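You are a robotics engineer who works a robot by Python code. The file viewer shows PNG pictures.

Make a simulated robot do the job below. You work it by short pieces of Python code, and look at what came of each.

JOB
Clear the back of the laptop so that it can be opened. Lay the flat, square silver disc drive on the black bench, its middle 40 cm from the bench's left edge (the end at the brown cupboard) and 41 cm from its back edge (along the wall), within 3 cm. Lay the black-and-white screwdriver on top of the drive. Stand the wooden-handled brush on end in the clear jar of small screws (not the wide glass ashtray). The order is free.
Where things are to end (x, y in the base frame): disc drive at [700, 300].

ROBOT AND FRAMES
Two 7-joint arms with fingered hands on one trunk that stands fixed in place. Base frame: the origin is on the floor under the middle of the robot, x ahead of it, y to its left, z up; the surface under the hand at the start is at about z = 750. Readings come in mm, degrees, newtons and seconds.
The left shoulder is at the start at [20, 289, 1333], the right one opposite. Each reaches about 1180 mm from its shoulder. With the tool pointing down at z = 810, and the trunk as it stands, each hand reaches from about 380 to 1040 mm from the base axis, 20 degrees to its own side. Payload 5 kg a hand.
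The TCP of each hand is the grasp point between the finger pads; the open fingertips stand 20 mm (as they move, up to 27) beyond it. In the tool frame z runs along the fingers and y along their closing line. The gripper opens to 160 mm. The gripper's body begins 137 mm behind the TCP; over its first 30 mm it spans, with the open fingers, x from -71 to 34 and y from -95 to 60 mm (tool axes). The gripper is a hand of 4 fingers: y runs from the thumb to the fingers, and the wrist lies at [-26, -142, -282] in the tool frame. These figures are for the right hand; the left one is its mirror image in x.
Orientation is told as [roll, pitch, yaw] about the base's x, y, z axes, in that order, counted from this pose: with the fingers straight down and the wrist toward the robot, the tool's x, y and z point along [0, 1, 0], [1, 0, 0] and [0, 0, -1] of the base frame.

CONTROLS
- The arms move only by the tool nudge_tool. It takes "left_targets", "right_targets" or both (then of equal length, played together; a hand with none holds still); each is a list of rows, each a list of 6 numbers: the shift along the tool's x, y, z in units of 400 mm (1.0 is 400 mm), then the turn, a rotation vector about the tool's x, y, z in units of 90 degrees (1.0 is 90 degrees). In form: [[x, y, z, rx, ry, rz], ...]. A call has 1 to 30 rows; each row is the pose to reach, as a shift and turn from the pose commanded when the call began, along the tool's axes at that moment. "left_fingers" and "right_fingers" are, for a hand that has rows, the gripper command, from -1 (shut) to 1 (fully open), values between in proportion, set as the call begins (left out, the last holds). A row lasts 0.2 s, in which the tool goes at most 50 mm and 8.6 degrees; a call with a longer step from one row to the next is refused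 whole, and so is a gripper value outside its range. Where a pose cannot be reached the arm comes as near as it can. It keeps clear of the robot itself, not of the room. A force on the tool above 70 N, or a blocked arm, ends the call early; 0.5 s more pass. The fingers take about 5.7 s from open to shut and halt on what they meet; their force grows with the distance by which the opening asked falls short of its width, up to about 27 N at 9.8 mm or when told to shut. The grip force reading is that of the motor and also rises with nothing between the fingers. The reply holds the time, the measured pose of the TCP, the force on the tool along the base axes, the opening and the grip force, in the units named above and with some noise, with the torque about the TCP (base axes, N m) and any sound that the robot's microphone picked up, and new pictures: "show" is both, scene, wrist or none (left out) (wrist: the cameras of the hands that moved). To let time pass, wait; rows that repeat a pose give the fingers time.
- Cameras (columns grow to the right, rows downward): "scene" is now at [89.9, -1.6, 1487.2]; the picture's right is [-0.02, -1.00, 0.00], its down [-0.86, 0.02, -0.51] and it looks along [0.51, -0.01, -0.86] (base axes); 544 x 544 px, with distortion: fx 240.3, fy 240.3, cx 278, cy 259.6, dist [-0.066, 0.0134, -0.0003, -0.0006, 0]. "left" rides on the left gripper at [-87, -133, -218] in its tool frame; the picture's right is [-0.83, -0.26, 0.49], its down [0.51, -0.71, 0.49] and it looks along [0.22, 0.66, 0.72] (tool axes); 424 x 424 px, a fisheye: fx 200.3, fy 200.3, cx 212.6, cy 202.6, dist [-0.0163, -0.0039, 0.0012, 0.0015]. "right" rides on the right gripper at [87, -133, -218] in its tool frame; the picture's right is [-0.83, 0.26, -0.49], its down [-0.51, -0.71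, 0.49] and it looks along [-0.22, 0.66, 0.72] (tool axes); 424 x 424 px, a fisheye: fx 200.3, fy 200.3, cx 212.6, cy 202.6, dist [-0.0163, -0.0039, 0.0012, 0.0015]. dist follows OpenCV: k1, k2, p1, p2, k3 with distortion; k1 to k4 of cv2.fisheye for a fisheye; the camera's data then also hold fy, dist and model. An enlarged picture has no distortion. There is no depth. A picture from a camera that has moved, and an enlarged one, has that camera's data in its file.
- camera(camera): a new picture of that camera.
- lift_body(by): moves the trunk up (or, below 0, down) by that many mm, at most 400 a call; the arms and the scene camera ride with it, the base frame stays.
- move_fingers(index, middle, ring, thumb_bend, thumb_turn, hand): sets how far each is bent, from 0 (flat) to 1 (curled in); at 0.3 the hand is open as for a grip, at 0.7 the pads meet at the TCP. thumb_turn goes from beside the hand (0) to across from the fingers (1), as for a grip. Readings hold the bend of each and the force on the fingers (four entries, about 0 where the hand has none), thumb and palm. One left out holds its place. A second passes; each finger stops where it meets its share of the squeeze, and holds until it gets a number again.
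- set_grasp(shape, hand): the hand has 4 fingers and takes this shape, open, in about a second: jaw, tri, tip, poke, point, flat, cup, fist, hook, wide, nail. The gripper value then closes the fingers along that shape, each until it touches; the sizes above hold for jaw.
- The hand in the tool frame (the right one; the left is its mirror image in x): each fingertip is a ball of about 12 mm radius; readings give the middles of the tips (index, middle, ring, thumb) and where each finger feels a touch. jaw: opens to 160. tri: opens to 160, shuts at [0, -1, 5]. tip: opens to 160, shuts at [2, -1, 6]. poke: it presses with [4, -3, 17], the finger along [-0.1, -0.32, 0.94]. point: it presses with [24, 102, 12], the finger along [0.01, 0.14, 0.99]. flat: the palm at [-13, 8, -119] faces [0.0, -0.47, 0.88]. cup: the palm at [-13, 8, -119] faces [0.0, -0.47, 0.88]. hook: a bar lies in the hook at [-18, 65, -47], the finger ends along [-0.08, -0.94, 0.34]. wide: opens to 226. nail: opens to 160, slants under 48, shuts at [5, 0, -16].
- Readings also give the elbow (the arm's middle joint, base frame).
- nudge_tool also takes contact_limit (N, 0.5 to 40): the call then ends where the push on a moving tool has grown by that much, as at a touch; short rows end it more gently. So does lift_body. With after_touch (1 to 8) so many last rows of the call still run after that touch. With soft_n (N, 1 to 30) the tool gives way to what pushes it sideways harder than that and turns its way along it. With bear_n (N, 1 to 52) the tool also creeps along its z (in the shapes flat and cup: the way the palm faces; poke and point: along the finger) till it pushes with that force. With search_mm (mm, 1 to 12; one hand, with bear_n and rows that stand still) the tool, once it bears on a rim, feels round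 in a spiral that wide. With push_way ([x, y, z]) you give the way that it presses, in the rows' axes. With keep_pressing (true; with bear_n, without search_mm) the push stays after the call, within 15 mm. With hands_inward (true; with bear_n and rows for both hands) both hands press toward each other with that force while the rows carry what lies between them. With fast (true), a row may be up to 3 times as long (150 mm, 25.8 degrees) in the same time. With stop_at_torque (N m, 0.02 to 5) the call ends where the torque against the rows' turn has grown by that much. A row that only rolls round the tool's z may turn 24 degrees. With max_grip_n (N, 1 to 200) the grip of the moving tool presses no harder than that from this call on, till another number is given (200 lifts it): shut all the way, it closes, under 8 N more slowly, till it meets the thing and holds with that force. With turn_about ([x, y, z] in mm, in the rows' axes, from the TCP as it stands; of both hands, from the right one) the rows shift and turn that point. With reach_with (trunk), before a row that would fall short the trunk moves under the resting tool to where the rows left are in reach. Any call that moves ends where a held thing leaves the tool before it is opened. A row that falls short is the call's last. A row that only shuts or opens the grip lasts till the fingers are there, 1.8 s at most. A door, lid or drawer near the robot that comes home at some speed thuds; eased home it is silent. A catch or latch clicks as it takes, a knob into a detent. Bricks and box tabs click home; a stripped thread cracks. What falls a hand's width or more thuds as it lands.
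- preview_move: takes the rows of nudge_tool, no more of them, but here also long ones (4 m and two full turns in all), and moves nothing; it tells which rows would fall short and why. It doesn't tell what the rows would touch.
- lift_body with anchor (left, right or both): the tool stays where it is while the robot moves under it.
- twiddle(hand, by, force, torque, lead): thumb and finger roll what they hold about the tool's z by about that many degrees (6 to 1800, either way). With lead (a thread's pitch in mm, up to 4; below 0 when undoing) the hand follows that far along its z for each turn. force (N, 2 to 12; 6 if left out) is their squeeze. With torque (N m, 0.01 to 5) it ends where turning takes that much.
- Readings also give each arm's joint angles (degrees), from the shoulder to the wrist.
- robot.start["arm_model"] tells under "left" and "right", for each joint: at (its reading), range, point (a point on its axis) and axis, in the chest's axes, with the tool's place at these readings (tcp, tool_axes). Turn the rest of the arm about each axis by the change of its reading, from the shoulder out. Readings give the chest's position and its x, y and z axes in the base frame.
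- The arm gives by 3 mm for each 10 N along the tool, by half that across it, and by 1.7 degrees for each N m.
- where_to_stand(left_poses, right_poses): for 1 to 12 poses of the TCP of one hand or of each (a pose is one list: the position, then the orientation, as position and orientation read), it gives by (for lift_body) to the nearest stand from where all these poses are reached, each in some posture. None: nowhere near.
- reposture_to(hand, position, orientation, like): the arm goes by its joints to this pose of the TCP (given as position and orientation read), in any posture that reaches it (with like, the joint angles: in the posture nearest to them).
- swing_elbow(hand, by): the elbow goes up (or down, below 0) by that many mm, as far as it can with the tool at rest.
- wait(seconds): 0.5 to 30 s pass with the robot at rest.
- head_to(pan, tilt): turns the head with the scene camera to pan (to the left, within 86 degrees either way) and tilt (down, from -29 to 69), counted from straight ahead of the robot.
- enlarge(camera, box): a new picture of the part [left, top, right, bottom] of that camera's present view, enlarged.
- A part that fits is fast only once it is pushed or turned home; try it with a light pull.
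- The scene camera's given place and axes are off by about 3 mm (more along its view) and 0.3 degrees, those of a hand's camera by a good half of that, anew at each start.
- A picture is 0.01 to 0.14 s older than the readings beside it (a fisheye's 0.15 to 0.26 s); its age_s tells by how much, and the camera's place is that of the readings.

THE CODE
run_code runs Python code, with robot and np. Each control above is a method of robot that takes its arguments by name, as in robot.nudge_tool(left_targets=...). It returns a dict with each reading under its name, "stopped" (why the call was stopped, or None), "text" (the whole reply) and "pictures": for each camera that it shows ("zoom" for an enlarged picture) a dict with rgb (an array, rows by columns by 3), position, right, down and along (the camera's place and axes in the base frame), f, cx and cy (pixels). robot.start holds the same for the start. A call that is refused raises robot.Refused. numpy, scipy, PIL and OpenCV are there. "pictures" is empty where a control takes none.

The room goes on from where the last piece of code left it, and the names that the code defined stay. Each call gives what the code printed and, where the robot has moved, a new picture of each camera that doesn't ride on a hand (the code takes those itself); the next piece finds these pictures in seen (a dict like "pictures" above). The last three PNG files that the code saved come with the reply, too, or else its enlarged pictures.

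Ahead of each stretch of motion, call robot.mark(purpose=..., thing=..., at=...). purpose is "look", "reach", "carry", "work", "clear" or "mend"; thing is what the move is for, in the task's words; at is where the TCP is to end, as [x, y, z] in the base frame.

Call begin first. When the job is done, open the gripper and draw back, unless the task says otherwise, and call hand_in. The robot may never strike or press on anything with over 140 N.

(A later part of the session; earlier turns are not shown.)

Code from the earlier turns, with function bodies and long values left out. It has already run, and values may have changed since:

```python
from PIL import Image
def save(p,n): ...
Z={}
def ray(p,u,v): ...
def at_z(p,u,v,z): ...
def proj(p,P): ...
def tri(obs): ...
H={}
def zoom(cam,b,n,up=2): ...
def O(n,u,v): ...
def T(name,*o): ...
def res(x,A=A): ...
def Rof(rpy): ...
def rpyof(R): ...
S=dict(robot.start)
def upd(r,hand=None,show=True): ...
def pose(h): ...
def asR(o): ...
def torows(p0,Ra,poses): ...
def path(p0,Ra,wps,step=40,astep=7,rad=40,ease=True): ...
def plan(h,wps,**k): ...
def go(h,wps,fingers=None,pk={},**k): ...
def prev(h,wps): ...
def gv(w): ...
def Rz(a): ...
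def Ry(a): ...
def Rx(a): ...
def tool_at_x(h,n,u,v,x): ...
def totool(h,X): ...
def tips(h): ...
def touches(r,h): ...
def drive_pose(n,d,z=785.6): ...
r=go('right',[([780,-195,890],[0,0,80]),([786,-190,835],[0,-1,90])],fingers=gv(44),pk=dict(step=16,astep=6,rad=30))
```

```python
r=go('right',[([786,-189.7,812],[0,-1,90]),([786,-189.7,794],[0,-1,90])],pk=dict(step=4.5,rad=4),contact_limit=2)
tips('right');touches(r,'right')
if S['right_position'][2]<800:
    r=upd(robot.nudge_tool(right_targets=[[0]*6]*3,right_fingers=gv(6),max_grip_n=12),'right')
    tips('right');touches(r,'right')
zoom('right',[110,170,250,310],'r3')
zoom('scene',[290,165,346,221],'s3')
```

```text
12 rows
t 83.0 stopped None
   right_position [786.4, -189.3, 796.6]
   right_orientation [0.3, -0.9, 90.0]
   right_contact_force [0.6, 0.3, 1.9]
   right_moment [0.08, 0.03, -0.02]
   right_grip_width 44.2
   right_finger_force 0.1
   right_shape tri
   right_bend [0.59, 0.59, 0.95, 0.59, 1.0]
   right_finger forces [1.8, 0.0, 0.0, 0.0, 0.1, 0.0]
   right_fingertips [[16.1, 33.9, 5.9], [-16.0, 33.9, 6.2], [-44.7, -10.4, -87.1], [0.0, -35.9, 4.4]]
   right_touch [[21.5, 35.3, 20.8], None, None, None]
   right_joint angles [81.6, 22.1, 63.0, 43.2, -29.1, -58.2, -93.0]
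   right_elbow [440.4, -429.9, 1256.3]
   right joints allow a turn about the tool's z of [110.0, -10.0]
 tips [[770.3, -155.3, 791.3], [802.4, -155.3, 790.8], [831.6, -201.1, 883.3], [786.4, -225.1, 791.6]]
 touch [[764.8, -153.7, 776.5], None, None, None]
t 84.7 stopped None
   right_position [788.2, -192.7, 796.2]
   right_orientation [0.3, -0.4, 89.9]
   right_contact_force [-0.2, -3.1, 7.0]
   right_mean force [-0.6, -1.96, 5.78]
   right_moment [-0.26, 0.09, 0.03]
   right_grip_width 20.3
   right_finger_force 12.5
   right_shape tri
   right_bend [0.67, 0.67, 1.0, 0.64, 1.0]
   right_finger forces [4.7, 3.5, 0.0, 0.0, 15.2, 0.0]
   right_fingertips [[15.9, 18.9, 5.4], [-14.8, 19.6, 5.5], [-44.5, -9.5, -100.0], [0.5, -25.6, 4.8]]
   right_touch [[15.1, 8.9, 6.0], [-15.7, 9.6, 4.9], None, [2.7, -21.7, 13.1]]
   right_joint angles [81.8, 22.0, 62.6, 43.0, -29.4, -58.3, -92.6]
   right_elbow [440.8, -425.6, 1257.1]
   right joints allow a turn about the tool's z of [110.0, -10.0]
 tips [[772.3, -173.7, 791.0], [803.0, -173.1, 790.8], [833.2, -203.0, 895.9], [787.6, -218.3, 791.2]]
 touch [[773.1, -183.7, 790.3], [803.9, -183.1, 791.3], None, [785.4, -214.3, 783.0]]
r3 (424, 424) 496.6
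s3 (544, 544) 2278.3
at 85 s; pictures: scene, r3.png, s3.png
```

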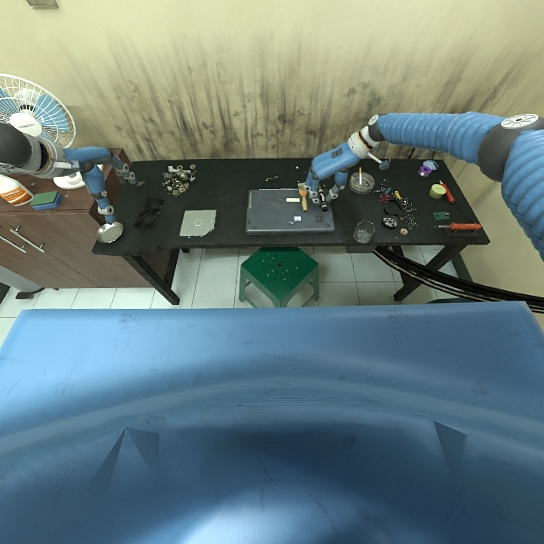

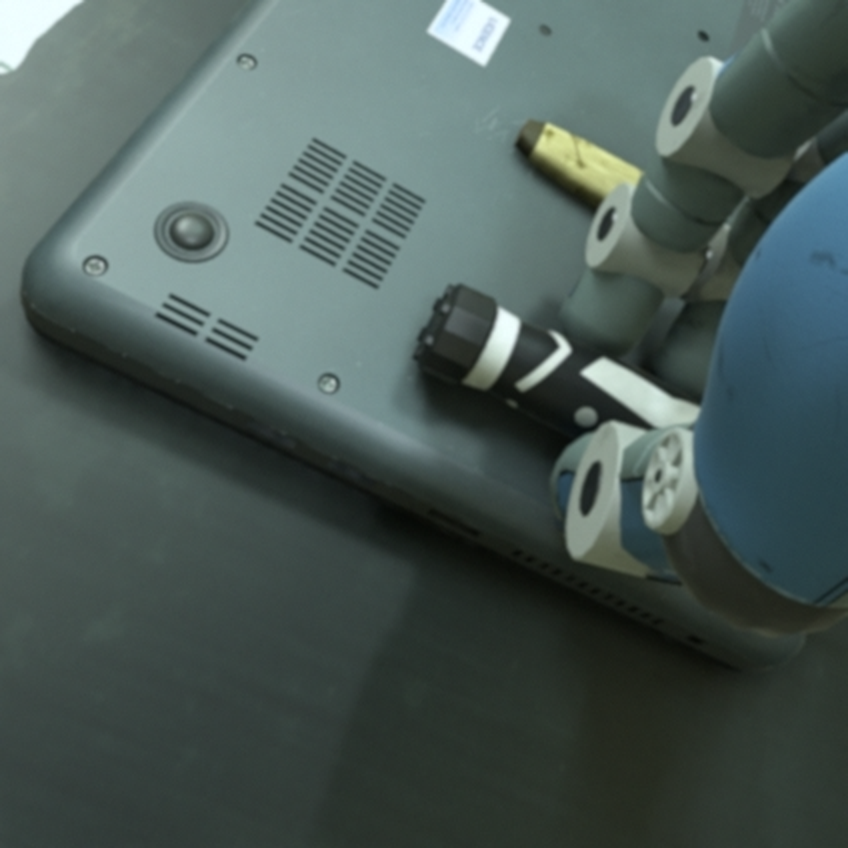

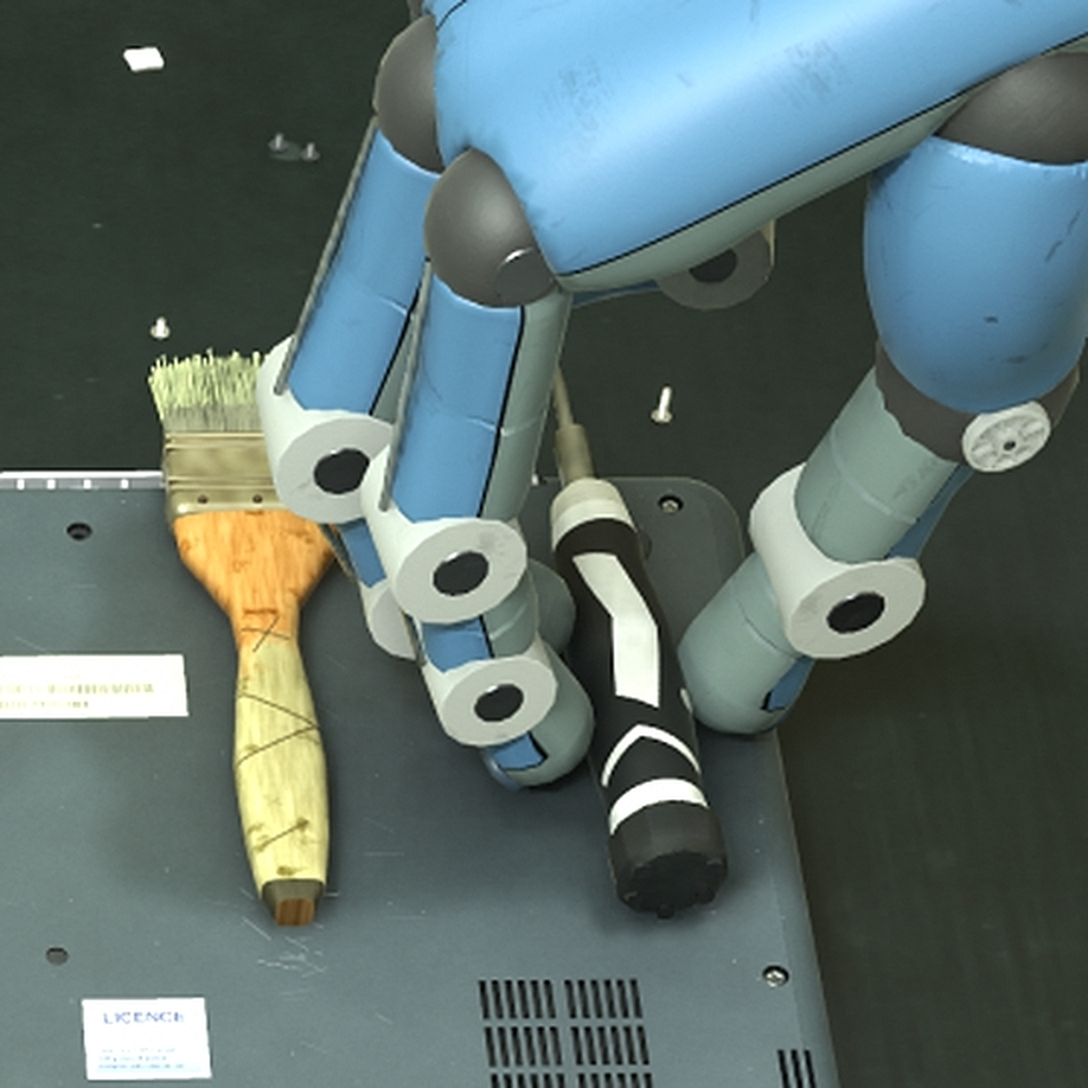

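```python
robot.mark(purpose='carry',thing='black-and-white screwdriver',at=[699,305,781])
Z['sdheld']=Z['r3']
r=go('right',[([788,-191,822],[0.3,-0.6,90])],pk=dict(step=8))
tips('right');touches(r,'right')
if not r['stopped'] and S['right_grip_width']>16 and S['right_finger forces'][4]>5:
    prev('right',[([775,-120,855],[0,0,85]),([699,305,830],[0,0,45]),([699,305,778],[0,0,45])])
    r=go('right',[([783,-165,850],[0.3,-0.6,88]),([703,285,840],[0.3,-0.6,46]),([699,305,802],[0.3,-0.6,44])],pk=dict(step=35,astep=5,rad=30))
    tips('right');touches(r,'right')
zoom('right',[110,170,250,310],'r3')
r=robot.camera(camera='left');Image.fromarray(r['pictures']['left']['rgb']).resize((848,848),Image.LANCZOS).save('w.png');H['left']=r['pictures']['left']
print(proj(H['left'],[[700,300,770]]))
```

```text
6 rows
t 86.3 stopped None
   right_position [786.7, -188.4, 820.4]
   right_orientation [0.2, -0.8, 90.0]
   right_contact_force [-0.4, -0.2, -1.1]
   right_moment [0.02, -0.02, 0.0]
   right_grip_width 19.9
   right_finger_force 11.8
   right_shape tri
   right_bend [0.67, 0.66, 1.0, 0.64, 1.0]
   right_finger forces [6.2, 4.4, 0.0, 0.0, 10.4, 0.1]
   right_fingertips [[15.9, 18.9, 5.4], [-14.8, 19.6, 5.5], [-45.1, -6.8, -102.0], [0.5, -25.6, 4.8]]
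   right_touch [[14.0, 9.3, 6.3], [-14.5, 10.0, 5.6], None, [1.0, -13.3, 6.3]]
   right_joint angles [84.4, 23.5, 62.1, 46.9, -29.3, -57.5, -90.9]
   right_elbow [437.4, -437.9, 1275.7]
   right joints allow a turn about the tool's z of [110.0, -10.0]
 tips [[770.8, -169.4, 815.3], [801.5, -168.7, 815.1], [832.2, -196.6, 922.1], [786.2, -213.9, 815.2]]
 touch [[772.7, -179.0, 814.3], [801.2, -178.3, 814.9], None, [785.7, -201.6, 813.9]]
every row is in reach
right fingertips at the last pose, as now bent (base frame): [[699.0, 330.0, 775.0], [721.0, 309.0, 776.0], [724.0, 268.0, 884.0], [679.0, 288.0, 777.0]]
18 rows
t 91.2 stopped None
   right_position [698.8, 307.4, 805.5]
   right_orientation [0.6, -0.3, 44.1]
   right_contact_force [0.2, 0.2, -0.8]
   right_moment [-0.01, 0.01, 0.05]
   right_grip_width 18.8
   right_finger_force 11.8
   right_shape tri
   right_bend [0.66, 0.66, 1.0, 0.65, 1.0]
   right_finger forces [6.1, 4.3, 0.0, 0.1, 10.5, 0.0]
   right_fingertips [[15.1, 20.6, 6.5], [-15.5, 20.4, 5.7], [-45.0, -7.2, -104.8], [0.7, -25.5, 4.5]]
   right_touch [[15.1, 10.6, 6.0], [-16.5, 10.3, 6.2], None, [1.4, -14.2, 5.4]]
   right_joint angles [96.1, -23.7, 34.1, 57.3, -82.4, -14.9, 50.2]
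   right_elbow [421.7, -90.5, 1348.3]
   right joints allow a turn about the tool's z of [40.0, 0.0]
 tips [[703.1, 332.7, 799.3], [724.2, 310.5, 799.7], [725.3, 268.9, 909.8], [680.0, 290.2, 800.9]]
 touch [[695.9, 325.7, 799.7], [717.7, 302.8, 799.2], None, [687.6, 298.6, 800.0]]
r3 (424, 424) 496.6
[[324.5 207. ]]
at 91 s; pictures: scene, r3.png, w.png
```

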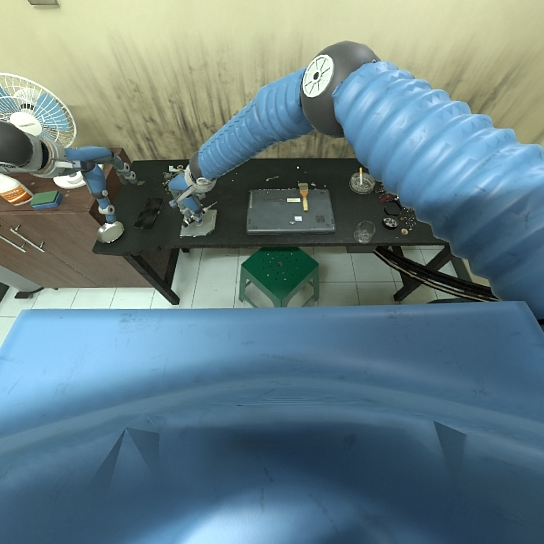

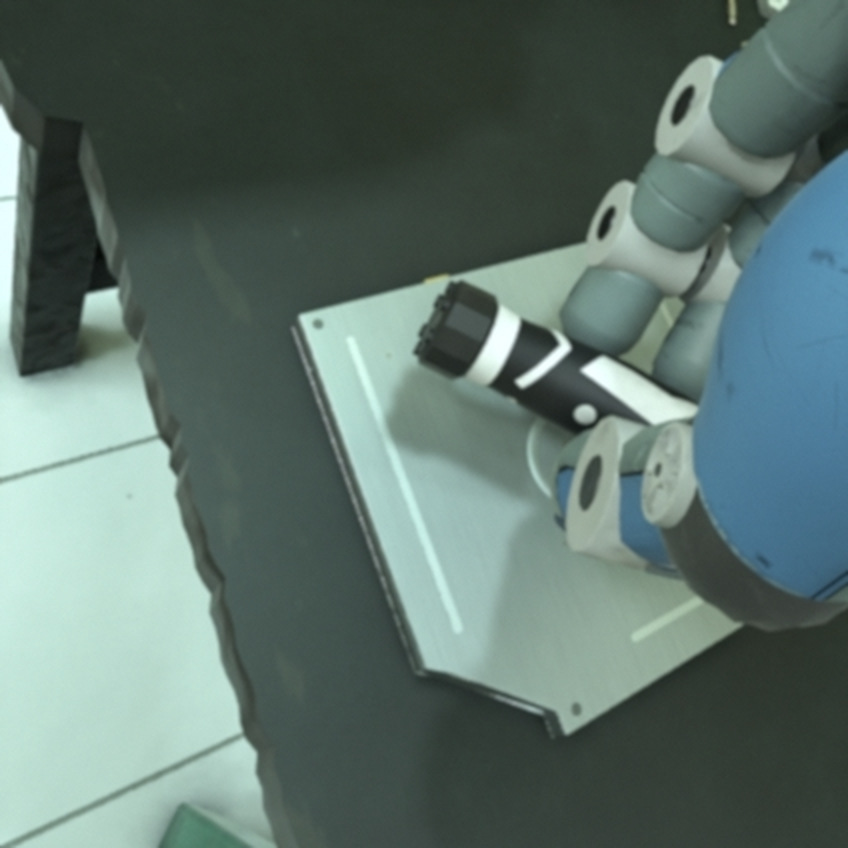

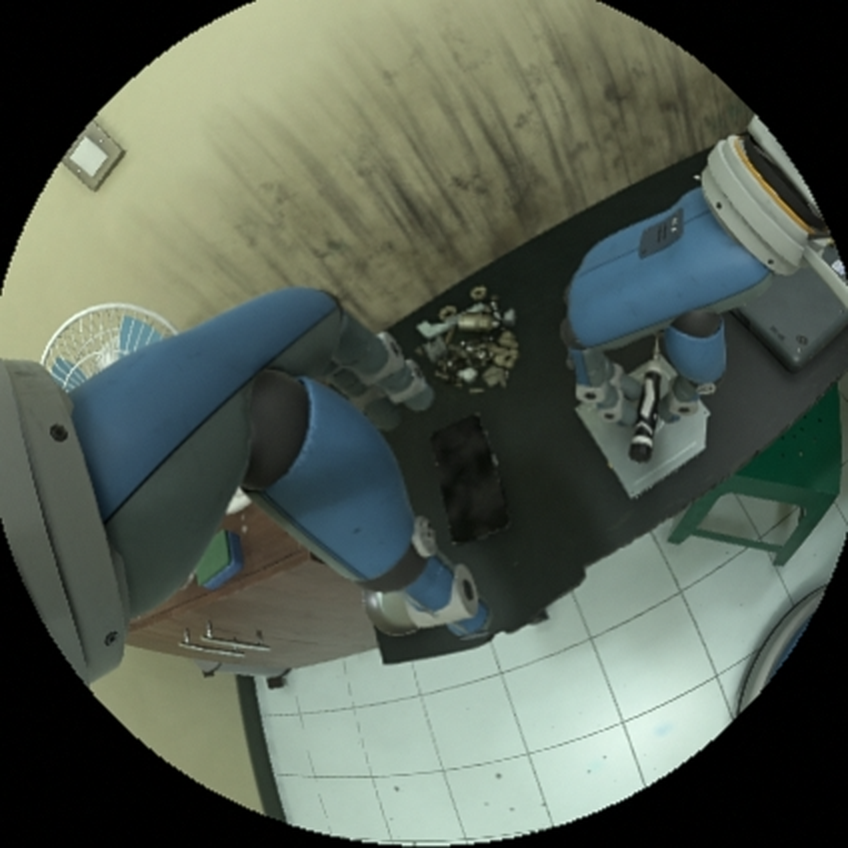

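```python
r=go('right',[([697,306,790],[0.3,-0.6,44]),([697,306,776.5],[0.3,-0.6,44])],pk=dict(step=3,rad=3),contact_limit=1.8)
tips('right');touches(r,'right')
zoom('left',[295,180,359,244],'l3')
```

```text
12 rows
t 94.1 stopped stopped in row 12 (right hand): the force on the tool changed by as much as was asked; the commanded pose now lies on the row's line, as far along as the tool got
   right_position [694.9, 304.6, 780.8]
   right_orientation [0.5, -0.8, 44.2]
   right_contact_force [1.4, 0.3, 1.3]
   right_moment [-0.04, 0.04, 0.0]
   right_grip_width 18.7
   right_finger_force 12.3
   right_shape tri
   right_bend [0.66, 0.66, 1.0, 0.65, 1.0]
   right_finger forces [6.3, 4.7, 0.1, 0.0, 12.7, 0.0]
   right_fingertips [[15.1, 20.6, 6.5], [-15.5, 20.4, 5.7], [-45.0, -7.2, -104.8], [0.7, -25.5, 4.5]]
   right_touch [[15.1, 9.9, 6.2], [-15.8, 9.2, 6.5], None, [2.8, -16.4, 8.6]]
   right_joint angles [87.2, -16.9, 49.0, 56.6, -103.8, -23.9, 52.8]
   right_elbow [438.5, -132.1, 1291.8]
   right joints allow a turn about the tool's z of [40.0, 0.0]
 tips [[699.2, 329.9, 774.7], [720.4, 307.8, 775.3], [720.7, 265.6, 885.1], [676.2, 287.4, 776.0]]
 touch [[691.5, 322.4, 774.9], [712.5, 299.8, 774.3], None, [681.2, 295.3, 772.0]]
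l3 (424, 424) 864.5
at 94 s; pictures: scene, l3.png
```

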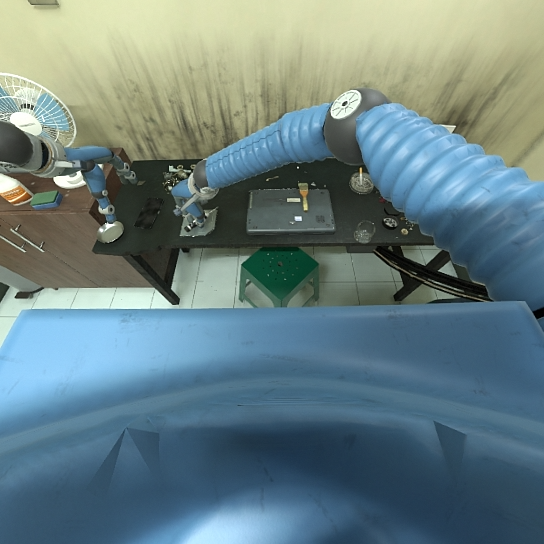

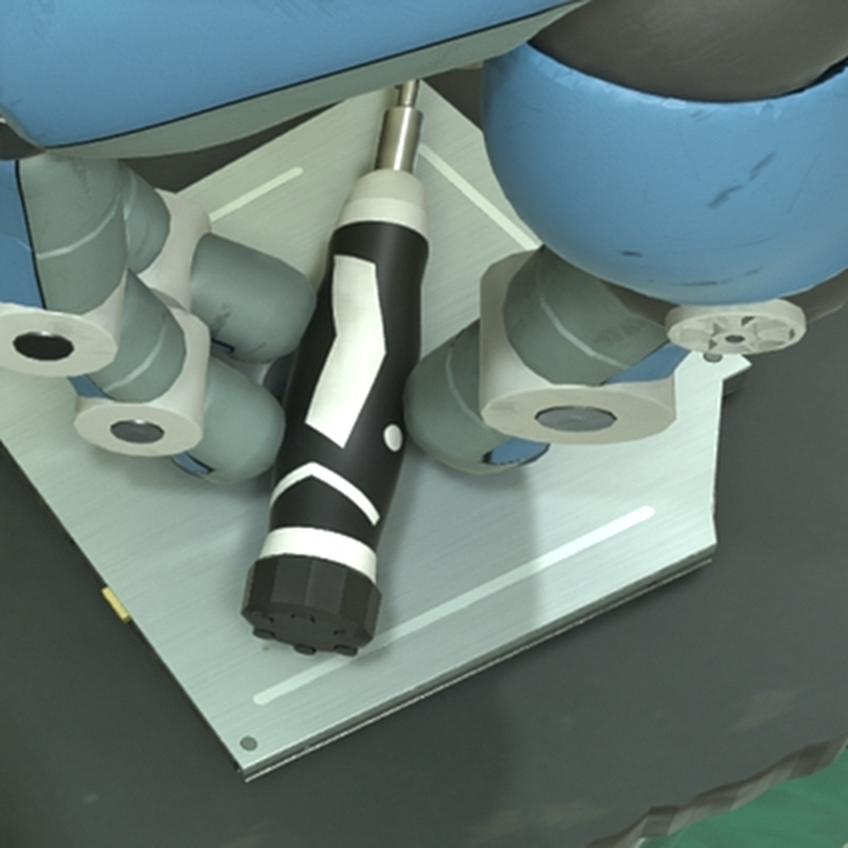

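```python
robot.mark(purpose='clear',thing='black-and-white screwdriver',at=[696,305,830])
r=upd(robot.nudge_tool(right_targets=[[0]*6],right_fingers=gv(33)),'right')
tips('right');touches(r,'right')
zoom('left',[295,180,359,244],'l3')
zoom('left',[295,180,359,244],'l4')
```

```text
t 95.7 stopped None
   right_position [694.7, 304.8, 781.2]
   right_orientation [0.6, -0.8, 44.2]
   right_contact_force [0.1, -0.1, 2.9]
   right_mean force [0.43, 0.37, 1.2]
   right_moment [-0.08, 0.05, -0.02]
   right_grip_width 34.7
   right_finger_force 0.1
   right_shape tri
   right_bend [0.62, 0.62, 0.95, 0.61, 1.0]
   right_finger forces [0.1, 0.1, 0.1, 0.0, 2.1, 0.1]
   right_fingertips [[14.7, 27.7, 5.9], [-15.8, 29.1, 7.0], [-44.3, -11.3, -86.8], [-0.2, -32.6, 4.8]]
   right_touch [None, None, None, [6.0, -38.0, 20.8]]
   right_joint angles [87.2, -16.9, 49.0, 56.6, -103.8, -23.8, 52.8]
   right_elbow [438.5, -132.1, 1291.8]
   right joints allow a turn about the tool's z of [40.0, 0.0]
 tips [[704.3, 334.7, 775.8], [726.6, 313.9, 774.4], [717.3, 263.7, 867.4], [671.5, 282.0, 775.9]]
 touch [None, None, None, [663.3, 283.0, 759.9]]
l3 (424, 424) 864.5
l4 (424, 424) 864.5
at 96 s; pictures: scene, l3.png, l4.png
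```

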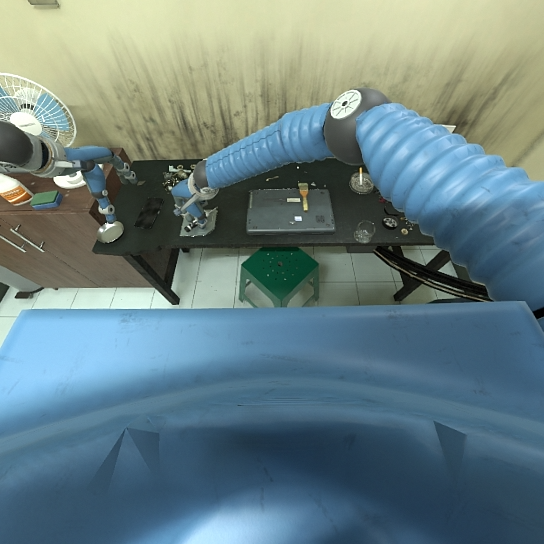

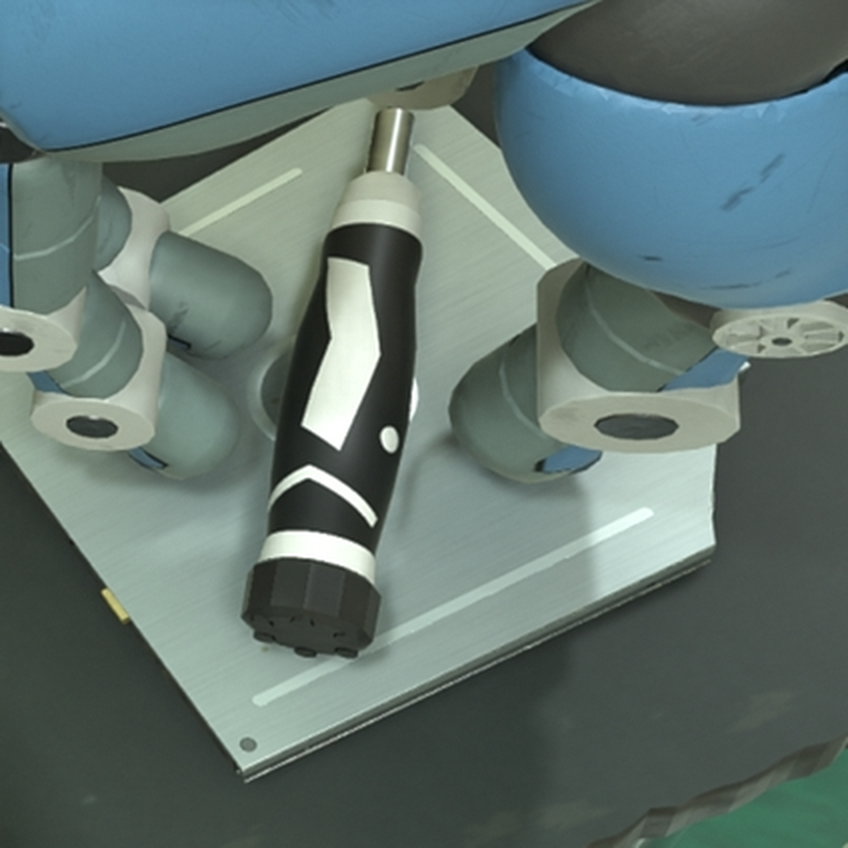

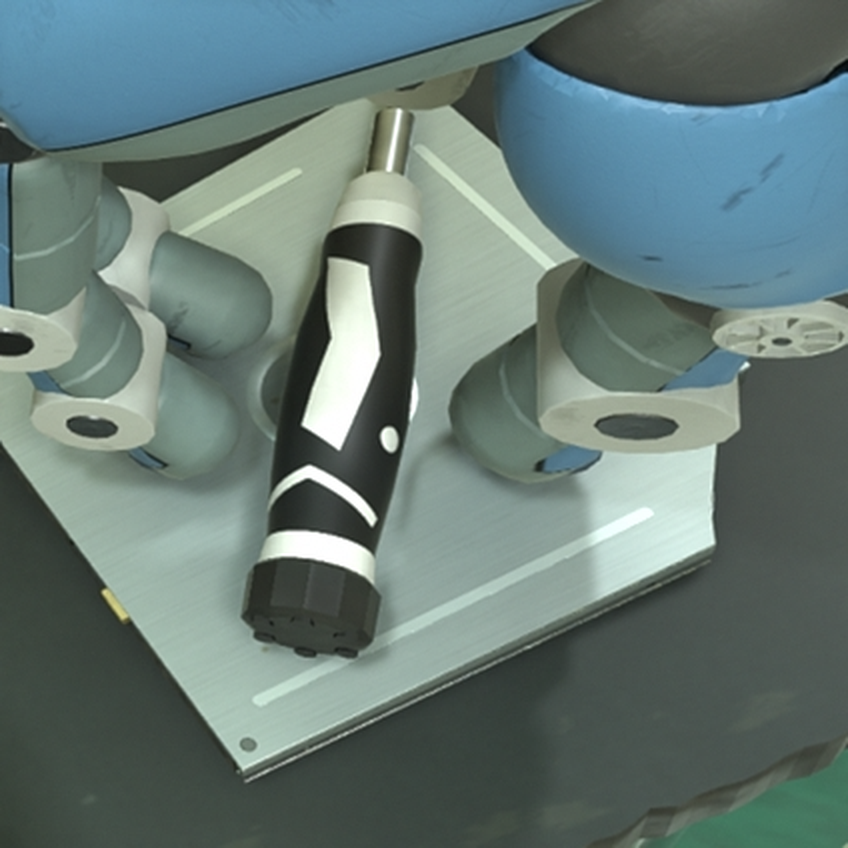

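```python
r=go('right',[([695.5,305,822],[0.3,-0.6,44]),([702,270,855],[0,0,47])],pk=dict(step=16,rad=15))
robot.mark(purpose='reach',thing='wooden-handled brush',at=[778,-120,780])
upd(robot.set_grasp(shape='nail',hand='right'),'right')
r=go('right',[([776,-105,855],[0,0,88]),([779,-120.5,812],[0,0,90])],fingers=gv(31),pk=dict(step=20,astep=5,rad=25))
tips('right')
zoom('right',[110,170,250,310],'r3')
zoom('scene',[280,165,336,221],'s3')
zoom('left',[295,180,359,244],'l3')
```

```text
8 rows
t 98.0 stopped None
   right_position [699.8, 268.1, 854.1]
   right_orientation [-0.2, -0.2, 46.8]
   right_contact_force [0.3, 0.3, -0.2]
   right_moment [-0.04, 0.03, 0.0]
   right_grip_width 34.6
   right_finger_force 0.2
   right_shape tri
   right_bend [0.62, 0.62, 0.95, 0.61, 1.0]
   right_finger forces [0.0, 0.0, 0.0, 0.0, 0.1, 0.0]
   right_fingertips [[14.7, 27.7, 5.9], [-15.8, 29.1, 7.0], [-44.3, -11.3, -86.8], [-0.5, -30.6, 3.7]]
   right_joint angles [96.3, -11.5, 50.7, 66.6, -97.9, -24.7, 47.7]
   right_elbow [453.9, -171.5, 1357.0]
   right joints allow a turn about the tool's z of [60.0, 0.0]
t 98.9 stopped None
   right_position [703.0, 268.3, 855.1]
   right_orientation [-0.2, -0.2, 46.8]
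   right_contact_force [-0.3, 0.4, 1.1]
   right_moment [0.02, 0.03, -0.01]
   right_grip_width 144.0
   right_finger_force 0.0
   right_shape nail
   right_bend [0.32, 0.91, 0.95, 0.33, 0.98]
   right_finger forces [0.0, 0.0, 0.1, 0.0, 0.0, 0.1]
   right_fingertips [[1.7, 89.2, 4.7], [-16.1, -7.7, -68.2], [-44.3, -11.3, -86.8], [0.1, -91.9, 2.6]]
   right_joint angles [96.3, -11.5, 50.7, 66.5, -97.8, -24.7, 47.6]
   right_elbow [453.9, -171.5, 1357.0]
24 rows
t 104.2 stopped None
   right_position [778.4, -119.7, 811.1]
   right_orientation [-0.1, 0.0, 89.9]
   right_contact_force [0.1, -0.2, 0.1]
   right_moment [-0.01, -0.02, 0.0]
   right_grip_width 31.9
   right_finger_force 0.0
   right_shape nail
   right_bend [0.71, 0.93, 0.95, 0.44, 1.0]
   right_finger forces [0.0, 0.0, 0.0, 0.0, 0.0, 0.1]
   right_fingertips [[5.3, 28.4, -15.6], [-16.6, -6.0, -73.9], [-44.3, -11.3, -86.8], [3.3, -29.5, -17.0]]
   right_joint angles [75.5, 22.0, 85.0, 49.7, -56.2, -59.1, -76.9]
   right_elbow [432.5, -424.6, 1219.9]
   right joints allow a turn about the tool's z of [40.0, -20.0]
 tips [[773.1, -91.3, 826.7], [794.9, -125.7, 885.0], [822.5, -131.1, 898.0], [775.0, -149.2, 828.1]]
r3 (424, 424) 496.6
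s3 (544, 544) 2285.6
l3 (424, 424) 864.5
at 104 s; pictures: scene, r3.png, s3.png, l3.png
```

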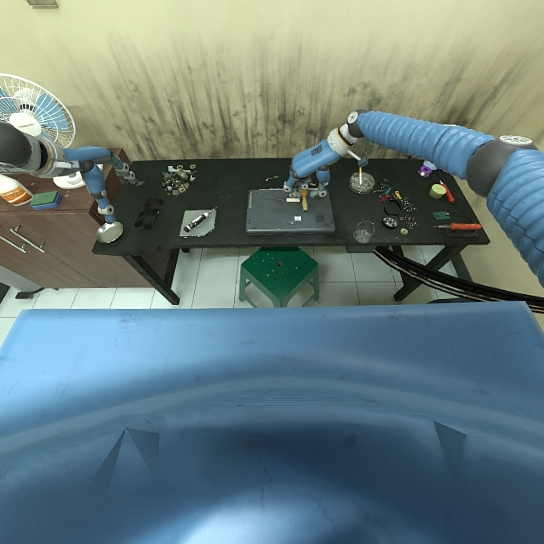

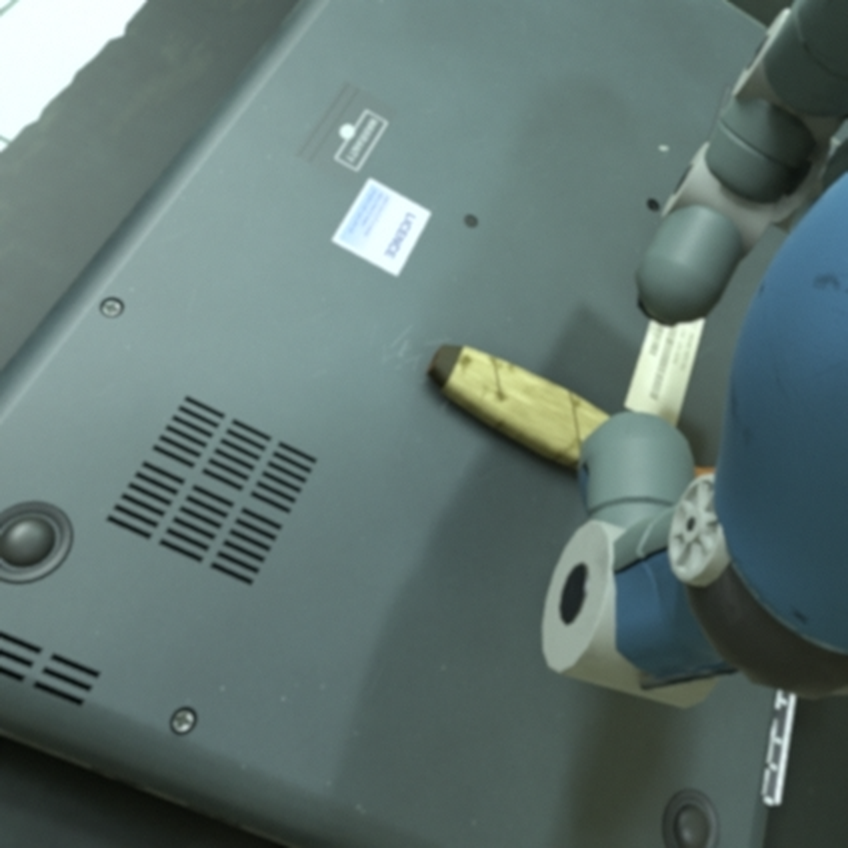

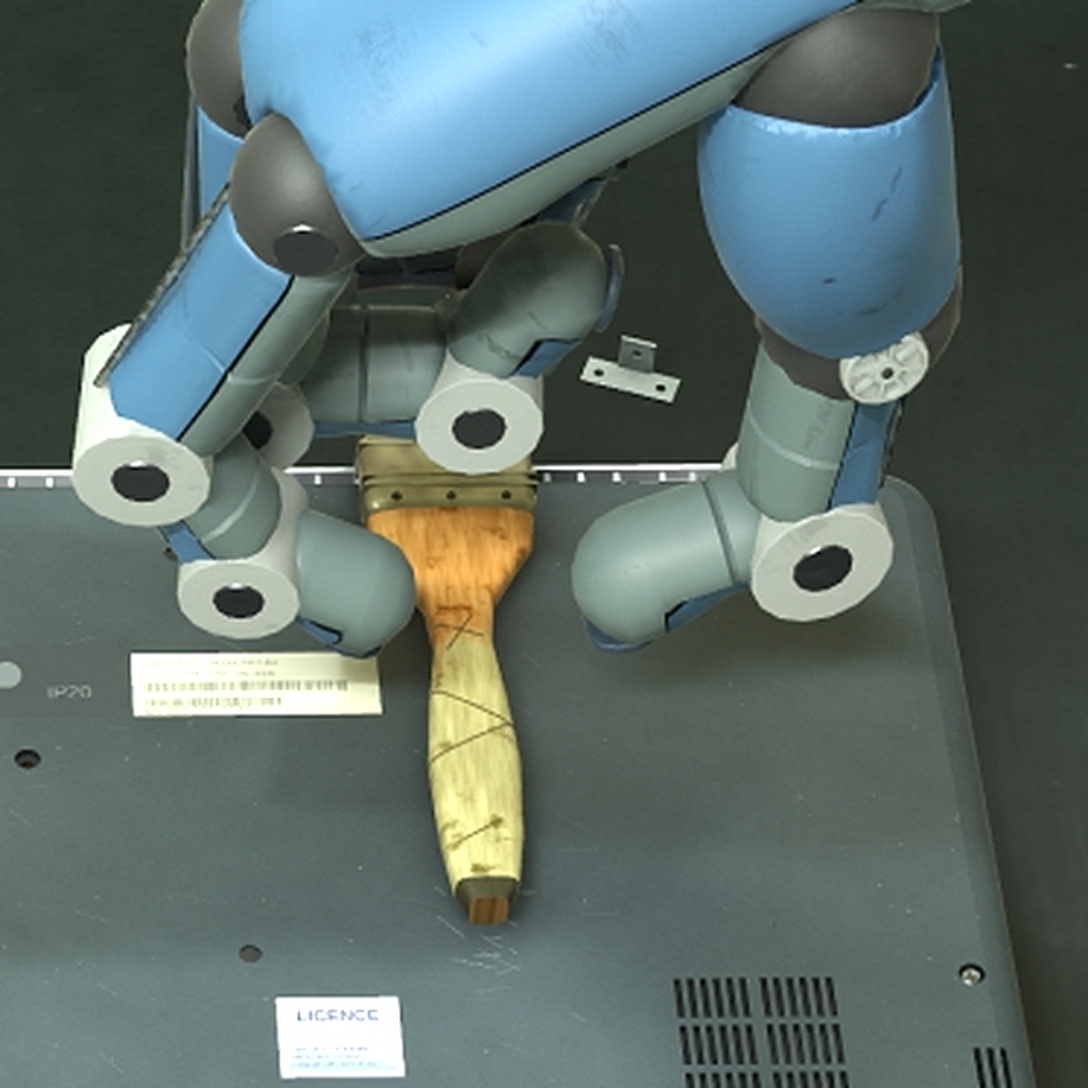

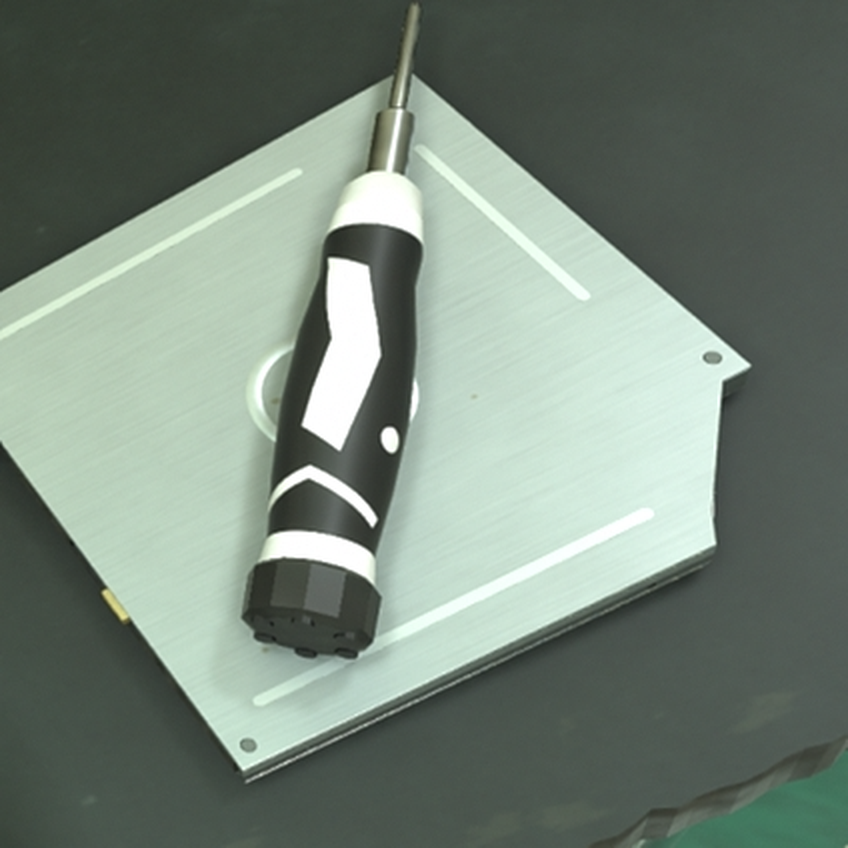

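```python
print(at_z(*O('r3',433,367),780.5),at_z(*O('s3',489,910),780.5))
r=go('right',[([773,-120.3,792],[0,0,90]),([773,-120.3,770],[0,0,90])],pk=dict(step=4.5,rad=4),contact_limit=2.5)
tips('right');touches(r,'right')
zoom('right',[170,190,250,290],'r3')
zoom('scene',[289,185,319,215],'s3')
```

```text
[ 730.6 -124.6  780.5] [ 728.2 -120.2  780.5]
12 rows
t 107.2 stopped stopped in row 12 (right hand): the force on the tool changed by as much as was asked; the commanded pose now lies on the row's line, as far along as the tool got
   right_position [772.1, -120.9, 775.3]
   right_orientation [-0.2, 0.1, 89.9]
   right_contact_force [0.0, -0.4, 0.8]
   right_moment [0.01, 0.01, 0.0]
   right_grip_width 31.1
   right_finger_force 0.2
   right_shape nail
   right_bend [0.71, 0.93, 0.95, 0.46, 1.0]
   right_finger forces [0.5, 0.0, 0.0, 0.0, 0.0, 0.0]
   right_fingertips [[5.3, 28.4, -15.6], [-16.6, -6.0, -73.9], [-44.3, -11.3, -86.8], [3.3, -29.5, -17.0]]
   right_touch [[10.5, 21.5, -2.5], None, None, None]
   right_joint angles [73.1, 20.8, 84.1, 47.4, -55.2, -57.3, -79.6]
   right_elbow [428.9, -415.4, 1206.7]
   right joints allow a turn about the tool's z of [30.0, -10.0]
 tips [[766.8, -92.5, 790.8], [788.4, -126.8, 849.3], [816.1, -132.1, 862.3], [768.7, -150.4, 792.3]]
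 touch [[761.6, -99.4, 777.7], None, None, None]
r3 (424, 424) 784.1
s3 (544, 544) 3339.7
at 107 s; pictures: scene, r3.png, s3.png
```

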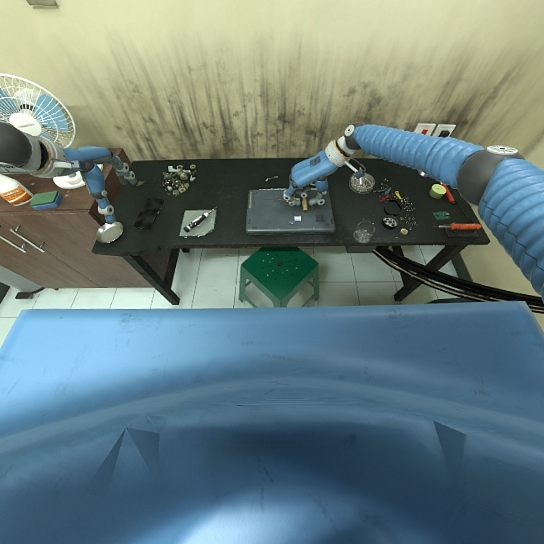

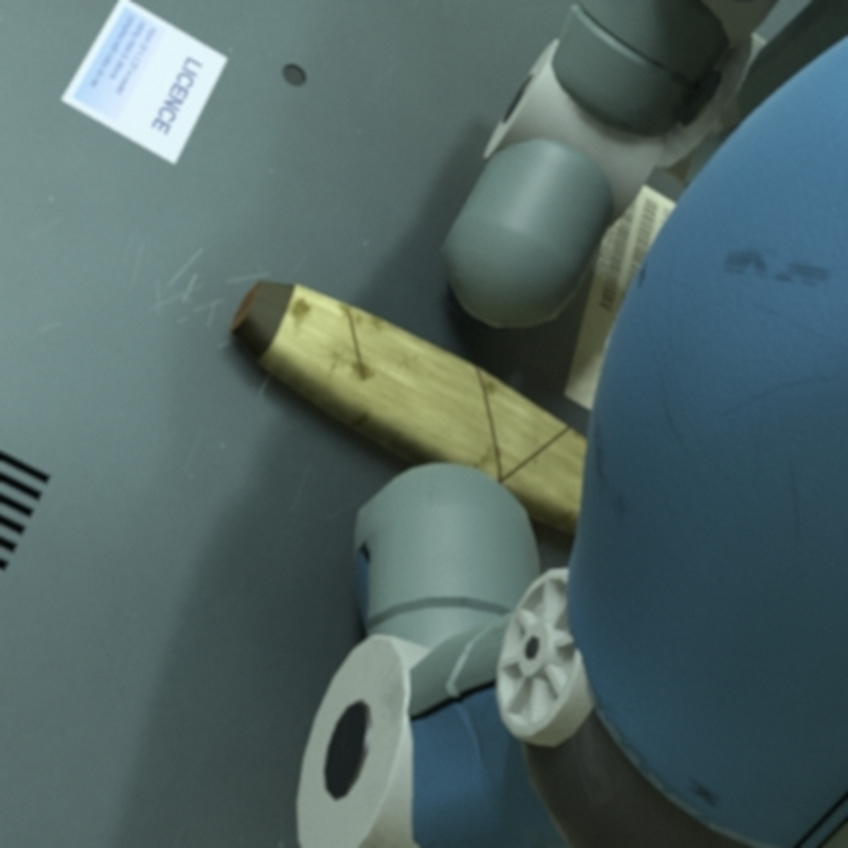

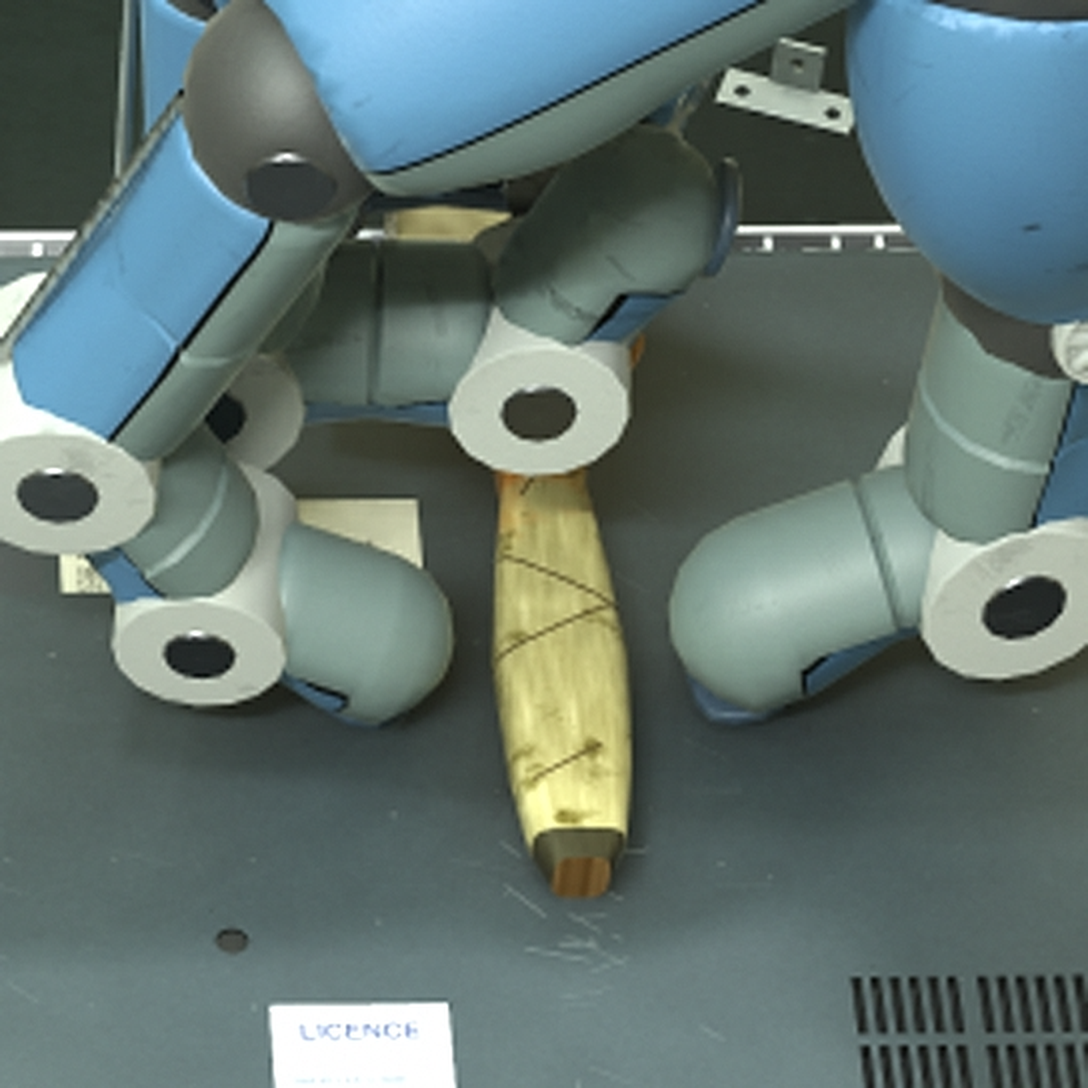

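```python
r=upd(robot.nudge_tool(right_targets=[[0]*6]*3,bear_n=3),'right')
tips('right');touches(r,'right')
r=upd(robot.nudge_tool(right_targets=[[0]*6]*3,right_fingers=-1,max_grip_n=6,bear_n=3),'right')
tips('right');touches(r,'right')
zoom('right',[170,190,250,290],'r3')
zoom('scene',[289,185,319,215],'s3')
```

```text
t 108.0 stopped None
   right_position [772.0, -120.9, 775.3]
   right_orientation [-0.2, 0.0, 89.9]
   right_contact_force [0.5, 0.5, 1.8]
   right_mean force [-0.18, -0.55, 2.04]
   right_moment [0.08, 0.03, 0.0]
   right_grip_width 31.5
   right_finger_force 0.1
   right_shape nail
   right_bend [0.71, 0.93, 0.95, 0.46, 1.0]
   right_finger forces [2.8, 0.0, 0.1, 0.1, 0.0, 0.0]
   right_fingertips [[5.3, 28.4, -15.6], [-16.6, -6.0, -73.9], [-44.3, -11.3, -86.8], [3.3, -29.5, -17.0]]
   right_touch [[10.3, 22.2, -2.0], None, None, None]
   right_joint angles [73.0, 20.8, 84.1, 47.4, -55.2, -57.3, -79.7]
   right_elbow [431.2, -416.9, 1202.0]
   right joints allow a turn about the tool's z of [30.0, -10.0]
 tips [[766.7, -92.5, 790.9], [788.3, -126.9, 849.3], [816.0, -132.3, 862.3], [768.6, -150.4, 792.3]]
 touch [[761.7, -98.7, 777.3], None, None, None]
t 110.0 stopped None
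   right_position [771.9, -121.0, 775.0]
   right_orientation [0.0, 0.1, 90.3]
   right_contact_force [-1.6, -0.5, 3.1]
   right_mean force [-0.54, 0.08, 2.07]
   right_moment [-0.02, -0.01, -0.04]
   right_grip_width 12.5
   right_finger_force 4.8
   right_shape nail
   right_bend [0.73, 0.98, 1.0, 0.55, 1.0]
   right_finger forces [5.4, 0.1, 0.0, 0.0, 4.5, 0.0]
   right_fingertips [[6.7, 17.9, -14.7], [-14.6, -5.3, -87.3], [-44.6, -8.7, -99.6], [3.3, -20.9, -18.2]]
   right_touch [[6.8, 9.7, -9.6], None, None, [2.0, -10.7, -10.8]]
   right_joint angles [73.0, 20.4, 84.3, 46.5, -54.9, -58.0, -80.5]
   right_elbow [430.1, -411.5, 1203.2]
   right joints allow a turn about the tool's z of [30.0, -10.0]
 tips [[765.1, -103.1, 789.7], [786.5, -126.1, 862.3], [816.5, -129.3, 874.6], [768.7, -141.9, 793.2]]
 touch [[765.0, -111.3, 784.6], None, None, [770.0, -131.7, 785.8]]
r3 (424, 424) 784.1
s3 (544, 544) 3339.7
at 110 s; pictures: scene, r3.png, s3.png
```

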